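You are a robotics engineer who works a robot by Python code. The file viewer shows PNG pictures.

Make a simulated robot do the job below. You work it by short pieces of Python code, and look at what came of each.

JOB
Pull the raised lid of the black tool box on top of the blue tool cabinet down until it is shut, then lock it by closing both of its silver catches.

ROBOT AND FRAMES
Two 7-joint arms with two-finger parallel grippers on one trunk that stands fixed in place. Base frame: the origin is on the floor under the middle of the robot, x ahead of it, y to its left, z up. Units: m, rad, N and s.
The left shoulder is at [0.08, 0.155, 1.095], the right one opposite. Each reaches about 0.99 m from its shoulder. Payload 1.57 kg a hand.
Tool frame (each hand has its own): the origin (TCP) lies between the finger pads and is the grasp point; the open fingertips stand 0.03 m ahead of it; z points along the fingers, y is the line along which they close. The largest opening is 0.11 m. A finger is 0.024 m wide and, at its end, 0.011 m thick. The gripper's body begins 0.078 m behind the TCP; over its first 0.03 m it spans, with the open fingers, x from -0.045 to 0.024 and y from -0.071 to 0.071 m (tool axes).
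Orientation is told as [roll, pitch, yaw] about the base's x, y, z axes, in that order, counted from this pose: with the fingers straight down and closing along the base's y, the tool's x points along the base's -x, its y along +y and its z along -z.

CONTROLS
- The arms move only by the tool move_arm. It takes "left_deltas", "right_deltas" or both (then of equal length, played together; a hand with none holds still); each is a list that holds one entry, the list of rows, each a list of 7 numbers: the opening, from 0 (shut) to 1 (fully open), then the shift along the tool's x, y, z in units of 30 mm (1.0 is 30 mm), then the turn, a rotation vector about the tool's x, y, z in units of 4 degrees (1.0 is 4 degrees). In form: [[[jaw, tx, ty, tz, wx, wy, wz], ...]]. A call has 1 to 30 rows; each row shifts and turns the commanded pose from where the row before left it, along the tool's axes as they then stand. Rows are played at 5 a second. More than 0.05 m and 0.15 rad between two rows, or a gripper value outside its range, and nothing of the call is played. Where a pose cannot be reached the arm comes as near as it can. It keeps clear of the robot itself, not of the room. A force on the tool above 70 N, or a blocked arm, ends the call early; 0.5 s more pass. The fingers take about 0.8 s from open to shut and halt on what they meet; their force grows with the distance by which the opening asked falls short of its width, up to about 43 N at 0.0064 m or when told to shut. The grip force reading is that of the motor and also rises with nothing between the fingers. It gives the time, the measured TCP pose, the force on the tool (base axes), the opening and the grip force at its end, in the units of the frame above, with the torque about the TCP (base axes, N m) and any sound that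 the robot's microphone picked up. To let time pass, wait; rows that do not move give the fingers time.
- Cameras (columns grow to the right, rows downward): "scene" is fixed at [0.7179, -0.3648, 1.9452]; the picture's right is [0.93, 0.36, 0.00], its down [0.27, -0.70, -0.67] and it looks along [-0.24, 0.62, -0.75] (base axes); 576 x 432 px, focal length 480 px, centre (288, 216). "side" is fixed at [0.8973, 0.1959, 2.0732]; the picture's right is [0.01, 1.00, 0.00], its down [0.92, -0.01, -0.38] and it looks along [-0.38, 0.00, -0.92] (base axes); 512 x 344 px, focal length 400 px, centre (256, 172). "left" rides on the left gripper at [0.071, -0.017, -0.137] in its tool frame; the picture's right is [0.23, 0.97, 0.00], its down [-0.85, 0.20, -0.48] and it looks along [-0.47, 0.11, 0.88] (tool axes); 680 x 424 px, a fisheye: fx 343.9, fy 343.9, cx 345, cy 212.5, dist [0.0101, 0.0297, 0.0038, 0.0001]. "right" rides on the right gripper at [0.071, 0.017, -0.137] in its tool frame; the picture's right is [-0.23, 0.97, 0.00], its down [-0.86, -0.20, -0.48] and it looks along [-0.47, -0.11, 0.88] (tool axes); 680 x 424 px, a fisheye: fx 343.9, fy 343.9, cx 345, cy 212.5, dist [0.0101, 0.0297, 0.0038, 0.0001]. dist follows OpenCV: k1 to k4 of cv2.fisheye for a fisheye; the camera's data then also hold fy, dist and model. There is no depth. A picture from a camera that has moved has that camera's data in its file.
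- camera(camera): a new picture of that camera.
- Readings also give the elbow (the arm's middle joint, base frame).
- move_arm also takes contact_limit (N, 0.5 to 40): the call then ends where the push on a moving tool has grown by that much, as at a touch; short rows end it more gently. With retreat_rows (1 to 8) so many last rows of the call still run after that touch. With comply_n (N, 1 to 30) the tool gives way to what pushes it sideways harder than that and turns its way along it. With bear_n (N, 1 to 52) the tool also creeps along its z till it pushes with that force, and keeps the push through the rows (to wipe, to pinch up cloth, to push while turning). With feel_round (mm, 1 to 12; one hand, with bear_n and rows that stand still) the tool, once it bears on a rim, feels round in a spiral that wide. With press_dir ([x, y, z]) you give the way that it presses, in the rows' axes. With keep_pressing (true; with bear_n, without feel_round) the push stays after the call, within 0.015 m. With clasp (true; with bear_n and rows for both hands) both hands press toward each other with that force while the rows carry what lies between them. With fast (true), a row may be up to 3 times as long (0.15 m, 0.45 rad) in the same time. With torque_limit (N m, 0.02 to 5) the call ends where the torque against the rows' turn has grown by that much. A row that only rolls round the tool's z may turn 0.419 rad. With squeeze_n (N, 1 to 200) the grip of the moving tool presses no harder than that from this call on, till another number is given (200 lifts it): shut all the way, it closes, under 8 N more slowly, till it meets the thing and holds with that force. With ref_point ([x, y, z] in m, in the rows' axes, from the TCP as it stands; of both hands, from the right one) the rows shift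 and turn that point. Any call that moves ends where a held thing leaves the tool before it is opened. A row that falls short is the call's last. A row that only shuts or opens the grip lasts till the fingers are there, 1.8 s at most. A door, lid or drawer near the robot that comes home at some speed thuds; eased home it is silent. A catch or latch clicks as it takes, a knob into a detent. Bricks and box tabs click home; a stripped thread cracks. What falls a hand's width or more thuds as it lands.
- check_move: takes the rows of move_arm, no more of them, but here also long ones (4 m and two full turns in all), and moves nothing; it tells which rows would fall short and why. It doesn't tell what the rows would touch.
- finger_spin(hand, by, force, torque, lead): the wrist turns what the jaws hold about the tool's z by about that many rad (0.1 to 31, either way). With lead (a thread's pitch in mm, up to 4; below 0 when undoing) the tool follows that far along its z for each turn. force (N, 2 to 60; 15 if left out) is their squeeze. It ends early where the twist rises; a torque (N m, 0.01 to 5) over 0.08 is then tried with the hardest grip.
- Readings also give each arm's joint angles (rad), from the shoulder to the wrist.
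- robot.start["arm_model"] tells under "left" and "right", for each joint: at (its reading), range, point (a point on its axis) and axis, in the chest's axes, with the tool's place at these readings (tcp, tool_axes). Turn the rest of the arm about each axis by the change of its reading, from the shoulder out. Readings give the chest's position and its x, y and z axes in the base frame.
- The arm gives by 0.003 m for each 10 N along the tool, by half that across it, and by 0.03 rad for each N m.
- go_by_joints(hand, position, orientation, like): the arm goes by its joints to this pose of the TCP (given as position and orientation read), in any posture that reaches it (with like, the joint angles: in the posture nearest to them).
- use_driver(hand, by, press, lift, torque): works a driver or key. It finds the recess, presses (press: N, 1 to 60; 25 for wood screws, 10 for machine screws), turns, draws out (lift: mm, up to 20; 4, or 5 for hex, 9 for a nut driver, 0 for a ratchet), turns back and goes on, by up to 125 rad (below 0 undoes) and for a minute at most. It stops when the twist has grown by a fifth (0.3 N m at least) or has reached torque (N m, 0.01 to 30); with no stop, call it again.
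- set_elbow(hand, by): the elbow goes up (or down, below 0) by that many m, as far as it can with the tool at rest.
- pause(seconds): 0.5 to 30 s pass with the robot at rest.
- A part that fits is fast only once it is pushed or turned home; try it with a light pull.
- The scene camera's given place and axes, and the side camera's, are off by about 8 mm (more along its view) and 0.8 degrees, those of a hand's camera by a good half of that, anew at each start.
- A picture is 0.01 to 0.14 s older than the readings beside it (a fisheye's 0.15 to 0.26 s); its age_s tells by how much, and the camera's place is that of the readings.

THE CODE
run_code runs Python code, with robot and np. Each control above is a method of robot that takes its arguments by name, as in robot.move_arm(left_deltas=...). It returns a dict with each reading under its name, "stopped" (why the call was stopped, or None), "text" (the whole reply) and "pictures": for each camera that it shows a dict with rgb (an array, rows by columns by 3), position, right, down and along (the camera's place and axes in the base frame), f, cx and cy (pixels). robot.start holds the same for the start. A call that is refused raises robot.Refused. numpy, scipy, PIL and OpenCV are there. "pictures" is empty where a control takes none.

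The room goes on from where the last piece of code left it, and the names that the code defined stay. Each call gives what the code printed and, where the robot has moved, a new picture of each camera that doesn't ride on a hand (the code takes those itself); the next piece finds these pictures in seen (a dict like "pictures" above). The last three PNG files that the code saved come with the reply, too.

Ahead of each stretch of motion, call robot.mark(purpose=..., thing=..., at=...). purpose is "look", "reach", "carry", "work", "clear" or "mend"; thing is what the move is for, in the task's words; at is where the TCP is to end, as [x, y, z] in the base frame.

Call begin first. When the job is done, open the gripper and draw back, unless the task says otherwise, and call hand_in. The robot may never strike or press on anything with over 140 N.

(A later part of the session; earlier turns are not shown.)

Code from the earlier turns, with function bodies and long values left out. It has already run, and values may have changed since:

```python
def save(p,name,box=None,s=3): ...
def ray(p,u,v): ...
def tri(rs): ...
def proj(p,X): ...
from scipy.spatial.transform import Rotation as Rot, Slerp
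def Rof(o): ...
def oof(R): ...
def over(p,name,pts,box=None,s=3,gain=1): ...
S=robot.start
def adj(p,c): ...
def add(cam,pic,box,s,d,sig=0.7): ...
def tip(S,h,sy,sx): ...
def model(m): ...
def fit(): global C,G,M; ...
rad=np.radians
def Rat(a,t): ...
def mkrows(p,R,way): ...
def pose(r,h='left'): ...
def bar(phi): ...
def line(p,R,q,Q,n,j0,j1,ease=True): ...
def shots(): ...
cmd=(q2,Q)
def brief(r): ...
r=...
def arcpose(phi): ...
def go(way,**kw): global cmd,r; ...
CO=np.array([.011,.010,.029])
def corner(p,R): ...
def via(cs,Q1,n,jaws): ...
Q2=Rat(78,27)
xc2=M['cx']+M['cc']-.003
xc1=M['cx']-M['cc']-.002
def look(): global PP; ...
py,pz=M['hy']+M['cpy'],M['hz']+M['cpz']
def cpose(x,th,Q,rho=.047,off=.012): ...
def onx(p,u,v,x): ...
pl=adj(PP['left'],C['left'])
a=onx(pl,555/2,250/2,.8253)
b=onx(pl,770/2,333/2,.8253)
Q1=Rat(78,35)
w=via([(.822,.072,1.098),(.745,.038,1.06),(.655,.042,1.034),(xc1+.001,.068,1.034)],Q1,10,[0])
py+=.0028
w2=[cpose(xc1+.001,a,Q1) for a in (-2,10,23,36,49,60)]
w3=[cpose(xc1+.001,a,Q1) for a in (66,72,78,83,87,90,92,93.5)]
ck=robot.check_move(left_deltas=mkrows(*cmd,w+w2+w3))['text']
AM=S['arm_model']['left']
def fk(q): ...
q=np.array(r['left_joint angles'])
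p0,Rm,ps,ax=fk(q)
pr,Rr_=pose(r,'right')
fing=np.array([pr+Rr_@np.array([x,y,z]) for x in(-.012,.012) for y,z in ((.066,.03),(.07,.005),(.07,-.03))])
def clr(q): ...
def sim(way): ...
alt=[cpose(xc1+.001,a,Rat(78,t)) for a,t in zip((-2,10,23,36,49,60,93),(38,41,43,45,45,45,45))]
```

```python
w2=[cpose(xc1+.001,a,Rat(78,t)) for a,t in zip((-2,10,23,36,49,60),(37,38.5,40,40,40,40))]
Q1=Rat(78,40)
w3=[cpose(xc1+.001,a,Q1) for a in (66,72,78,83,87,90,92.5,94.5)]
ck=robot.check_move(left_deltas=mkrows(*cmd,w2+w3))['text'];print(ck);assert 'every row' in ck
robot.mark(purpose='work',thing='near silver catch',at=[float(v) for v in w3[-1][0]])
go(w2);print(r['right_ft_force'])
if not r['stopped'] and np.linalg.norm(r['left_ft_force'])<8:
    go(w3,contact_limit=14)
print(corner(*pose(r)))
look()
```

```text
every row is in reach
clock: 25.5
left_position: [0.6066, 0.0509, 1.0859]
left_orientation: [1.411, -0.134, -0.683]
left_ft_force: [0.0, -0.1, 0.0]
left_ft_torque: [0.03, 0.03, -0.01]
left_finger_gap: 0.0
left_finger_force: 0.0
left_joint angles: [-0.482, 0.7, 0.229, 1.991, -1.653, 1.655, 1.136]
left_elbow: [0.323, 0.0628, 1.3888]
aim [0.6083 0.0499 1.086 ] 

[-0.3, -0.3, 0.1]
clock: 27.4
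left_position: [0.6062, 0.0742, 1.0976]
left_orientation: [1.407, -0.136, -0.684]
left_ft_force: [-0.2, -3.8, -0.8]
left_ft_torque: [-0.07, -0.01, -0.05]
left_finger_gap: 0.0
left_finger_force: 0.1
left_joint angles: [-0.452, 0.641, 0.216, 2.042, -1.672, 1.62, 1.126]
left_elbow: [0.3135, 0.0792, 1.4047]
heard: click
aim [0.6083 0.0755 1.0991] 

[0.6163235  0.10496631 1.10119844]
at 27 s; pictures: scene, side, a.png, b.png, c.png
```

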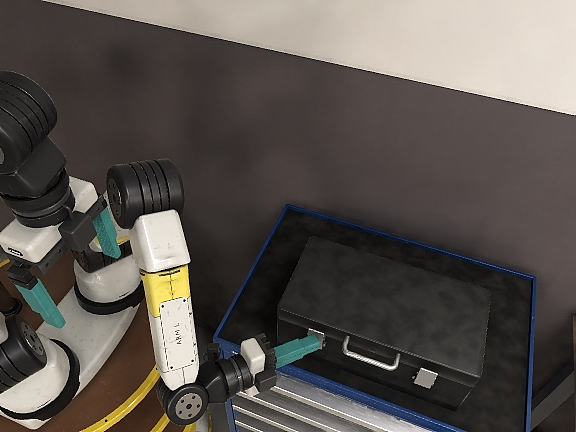

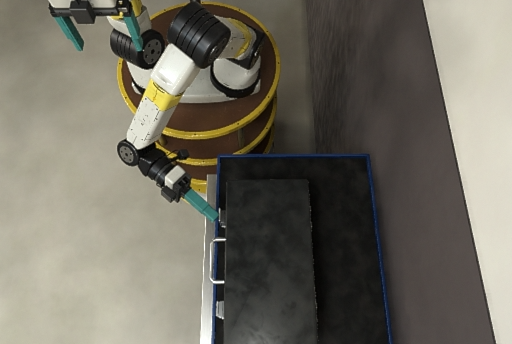

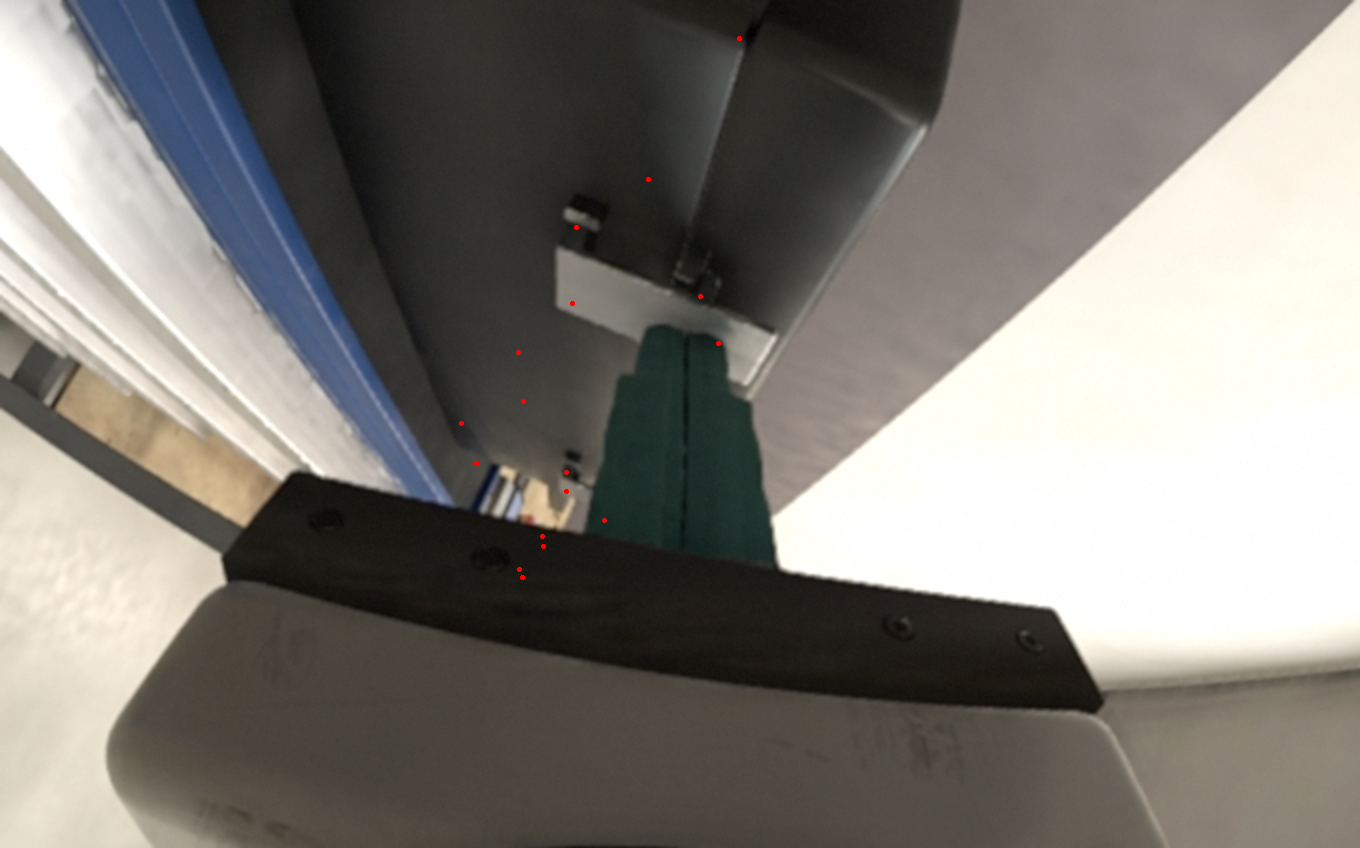

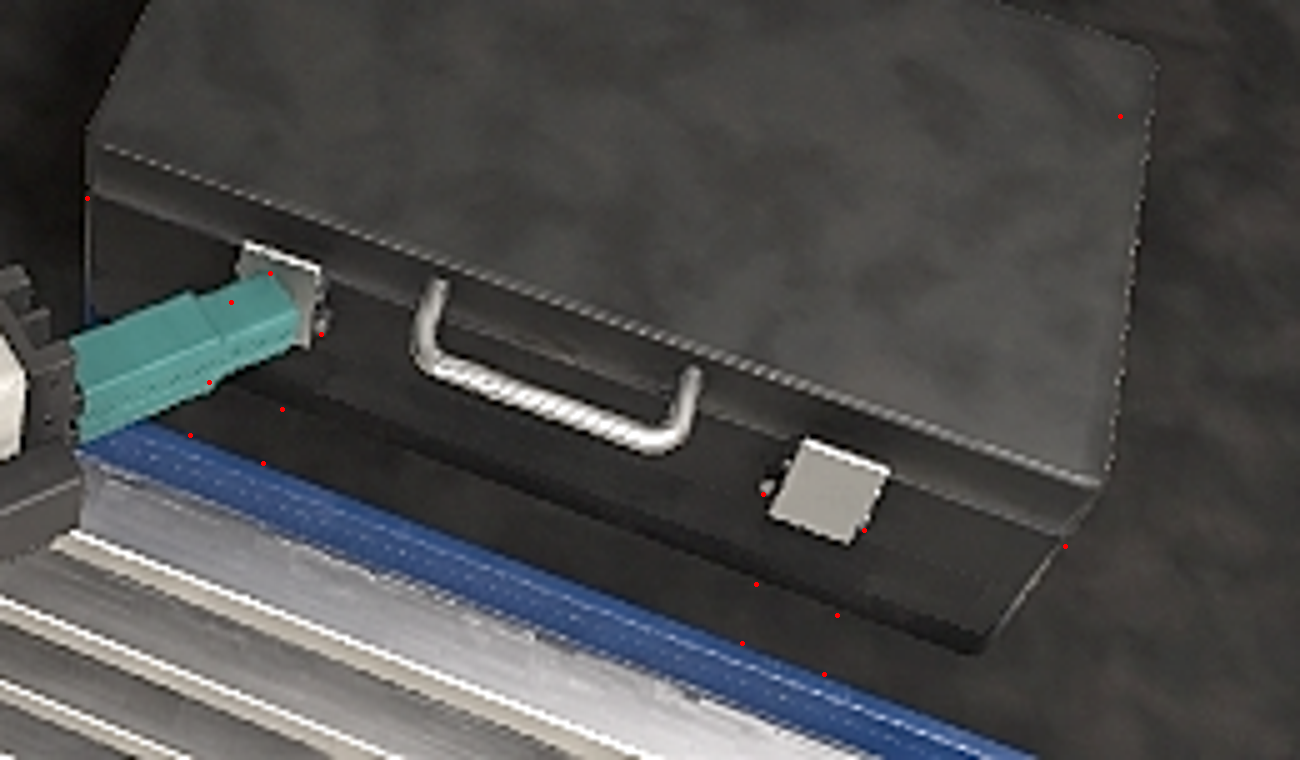

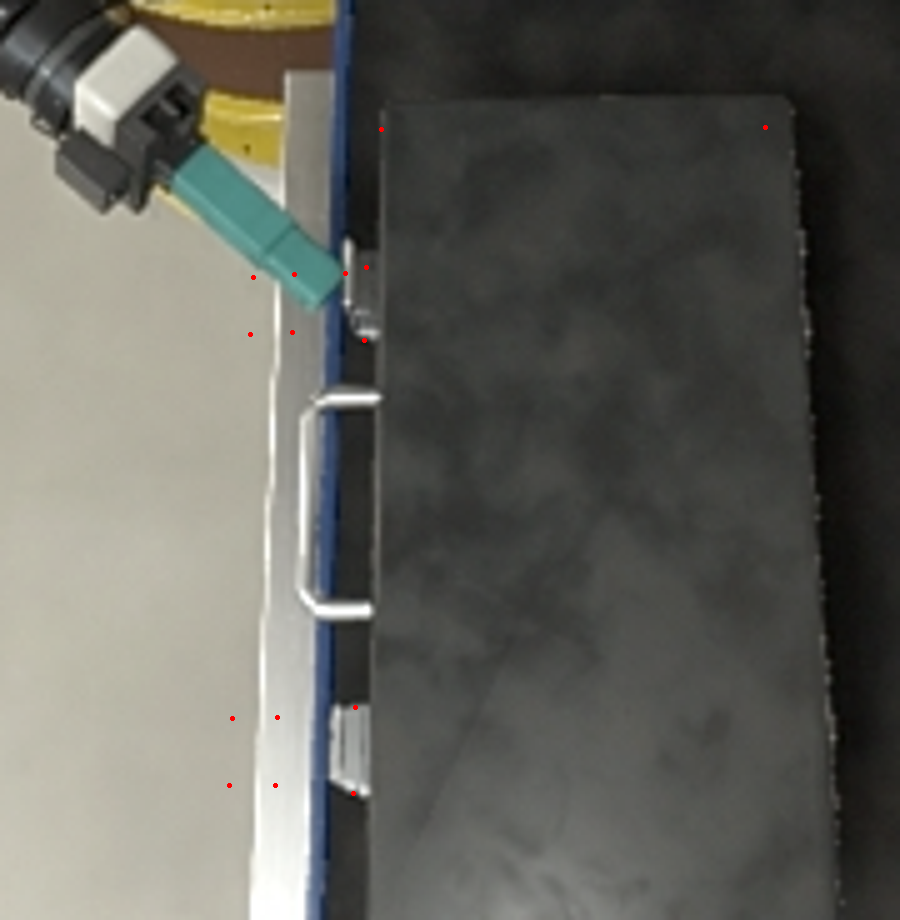

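```python
pl=adj(PP['left'],C['left'])
a=onx(pl,557/2,248/2,.6045);b=onx(pl,776/2,336/2,.6045);ang=np.degrees(np.arctan2(b[2]-a[2],a[1]-b[1]));print(a,b,ang)
w=line(*cmd,np.array([.625,-.04,1.11]),Rat(78,73),8,0,1)
w=[(p_,R_,j) for (p_,R_,_),j in zip(w,(0,0,.2,.45,.7,.9,1,1))]
sim(w)
q=np.array(r['left_joint angles']);mn=[]
for P_,Q_,_ in w:
    for it in range(10):
        p_,R_,ps,ax=fk(q);J=np.vstack([np.cross(ax,p_-ps).T,ax.T]);q=q+np.linalg.pinv(J)@np.r_[P_-p_,Rot.from_matrix(Q_@R_.T).as_rotvec()]
    seg=np.vstack([np.linspace(ps[3],ps[4],10),np.linspace(ps[4],ps[5],20)])
    mn.append(np.linalg.norm(seg[:,None]-fing[None],axis=2).min())
print(np.round(mn,3))
ck=robot.check_move(left_deltas=mkrows(*cmd,w))['text'];print(ck)
if 'every row' in ck and ang>86 and min(mn)>.07:
    robot.mark(purpose='clear',thing='black tool box',at=[.625,-.04,1.11])
    go(w);print(r['right_ft_force'])
    PP=shots()
    over(PP['left'],'a.png',[],None,2,1.3)
    over(PP['scene'],'b.png',[],(260,220,520,432),5,1.3)
    over(PP['side'],'c.png',[],(150,160,330,344),5,1.3)
```

```text
[0.6045     0.10668744 1.05188031] [0.6045     0.10691004 1.11392904] 90.2055510815931
(np.float64(0.042), array([0.316, 0.077, 1.404])) [-0.45  0.64  0.22  2.05 -1.71  1.6   1.14]
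(np.float64(0.041), array([0.313, 0.075, 1.406])) [-0.46  0.64  0.22  2.08 -1.76  1.59  1.15]
(np.float64(0.04), array([0.31 , 0.073, 1.408])) [-0.48  0.63  0.23  2.1  -1.82  1.57  1.17]
(np.float64(0.04), array([0.307, 0.072, 1.409])) [-0.49  0.63  0.23  2.13 -1.9   1.55  1.19]
(np.float64(0.04), array([0.305, 0.071, 1.411])) [-0.49  0.62  0.24  2.15 -1.97  1.52  1.21]
(np.float64(0.04), array([0.303, 0.07 , 1.411])) [-0.5   0.62  0.24  2.17 -2.05  1.51  1.23]
(np.float64(0.041), array([0.303, 0.07 , 1.412])) [-0.5   0.62  0.24  2.19 -2.11  1.49  1.25]
(np.float64(0.041), array([0.303, 0.07 , 1.412])) [-0.5   0.62  0.24  2.19 -2.15  1.48  1.26]
[0.079 0.076 0.074 0.072 0.071 0.072 0.072 0.072]
every row is in reach
clock: 29.5
left_position: [0.6239, -0.0403, 1.1102]
left_orientation: [1.506, -0.2, -1.259]
left_ft_force: [0.9, -1.2, 0.7]
left_ft_torque: [0.01, 0.0, -0.03]
left_finger_gap: 0.1103
left_finger_force: 0.1
left_joint angles: [-0.497, 0.614, 0.257, 2.19, -2.136, 1.492, 1.243]
left_elbow: [0.299, 0.0728, 1.4118]
aim [ 0.625 -0.04   1.11 ] 

[0.3, -0.3, -0.2]
at 29 s; pictures: scene, side, a.png, b.png, c.png
```

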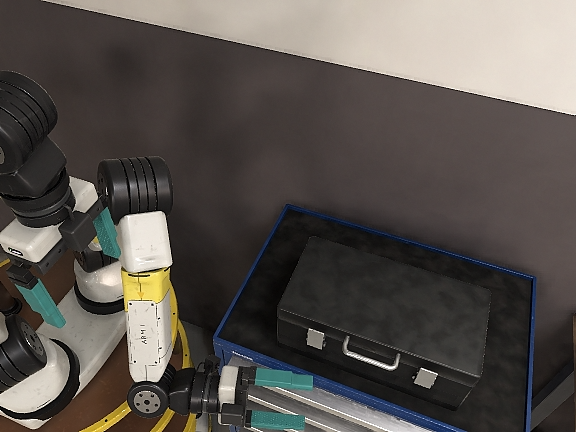

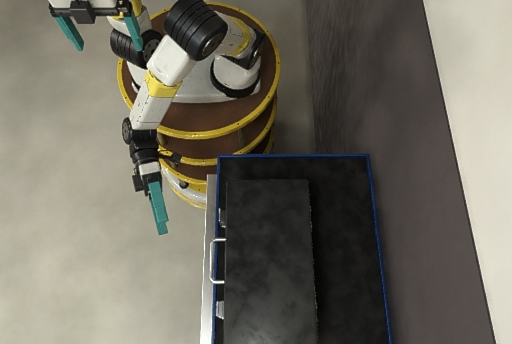

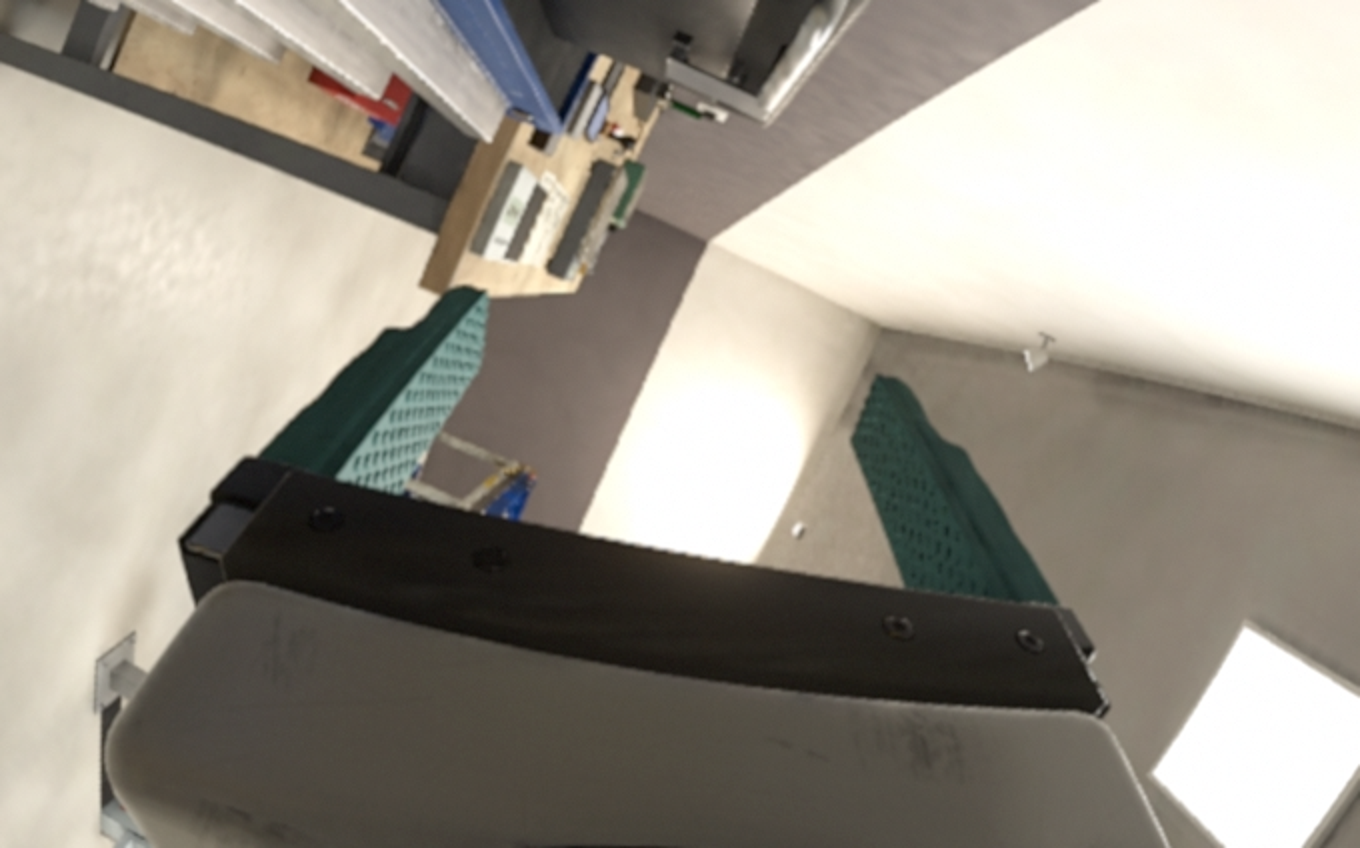

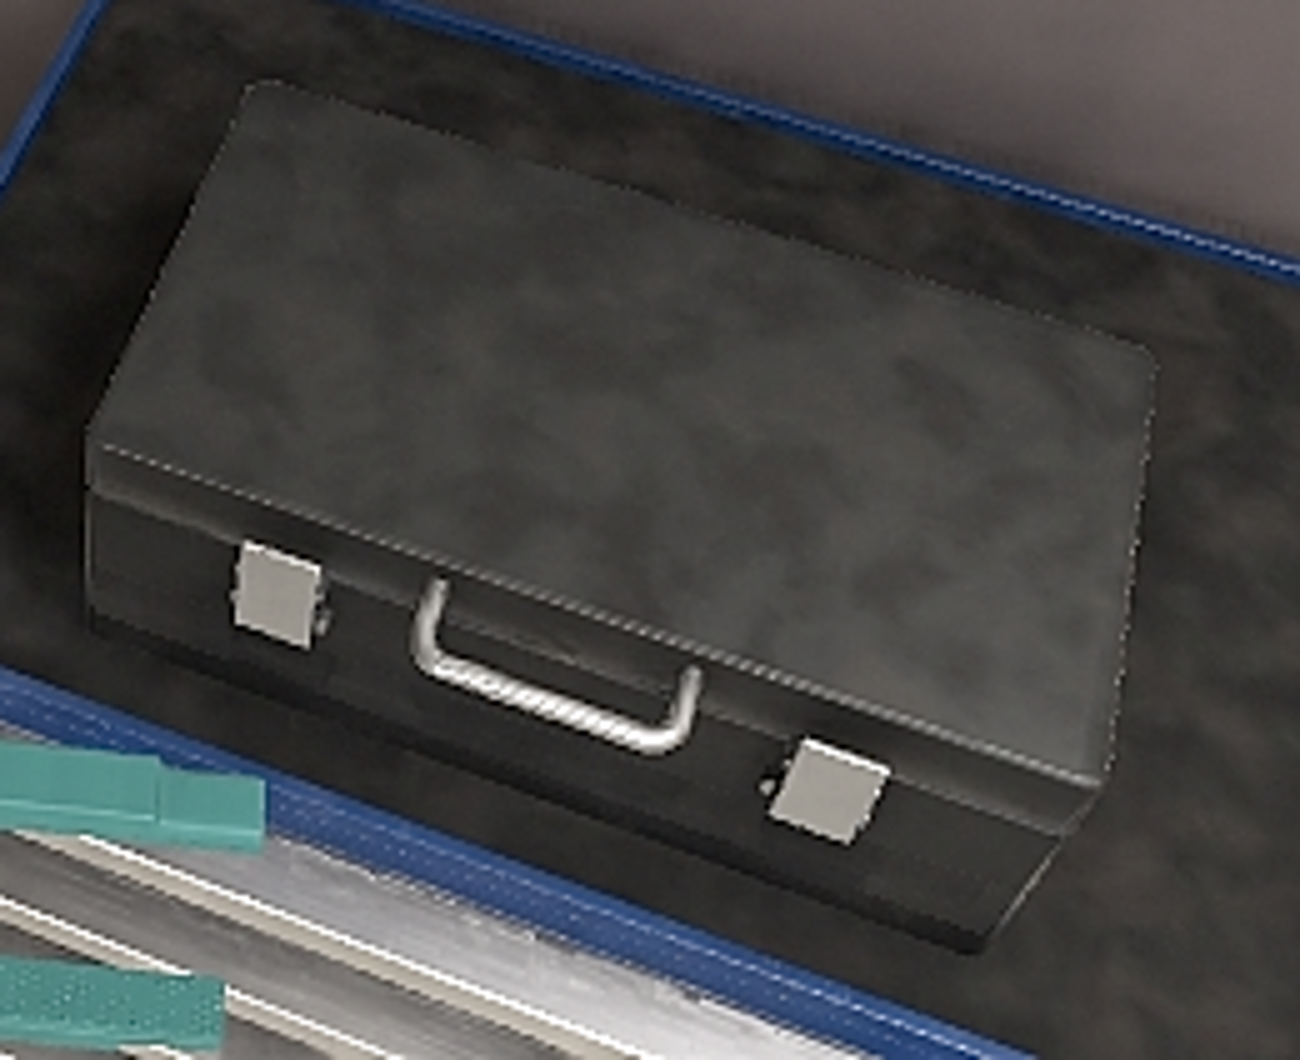

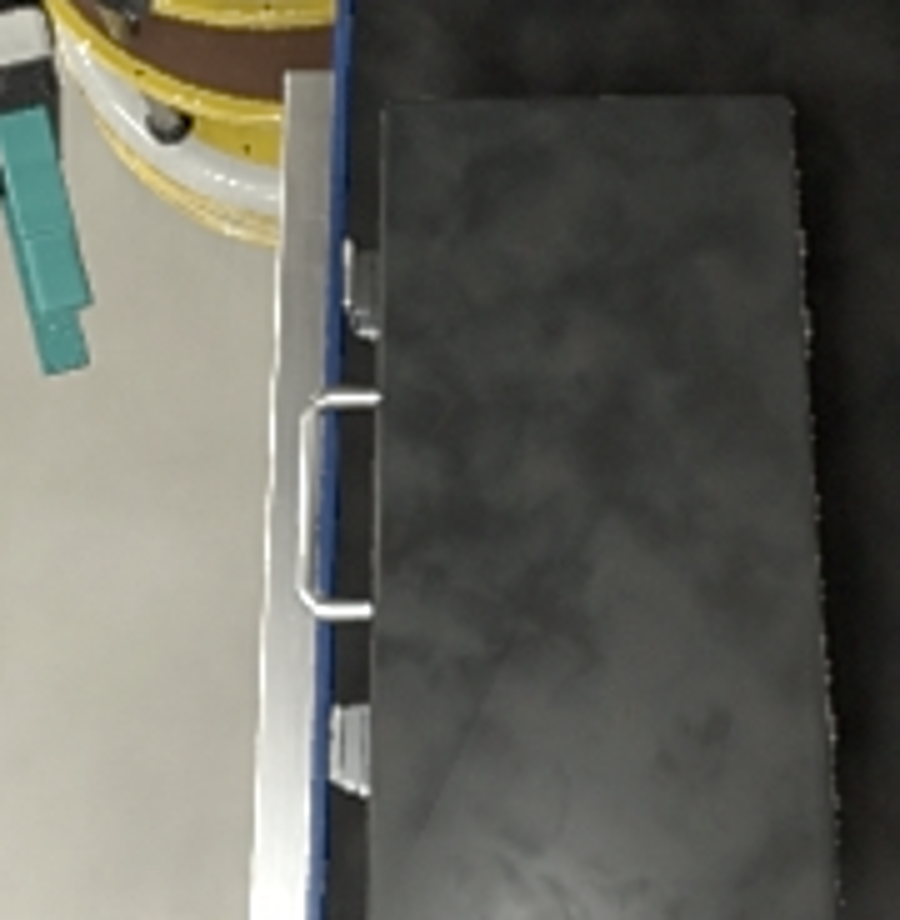

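Request:
hand_in()

```text
Handed in.
```

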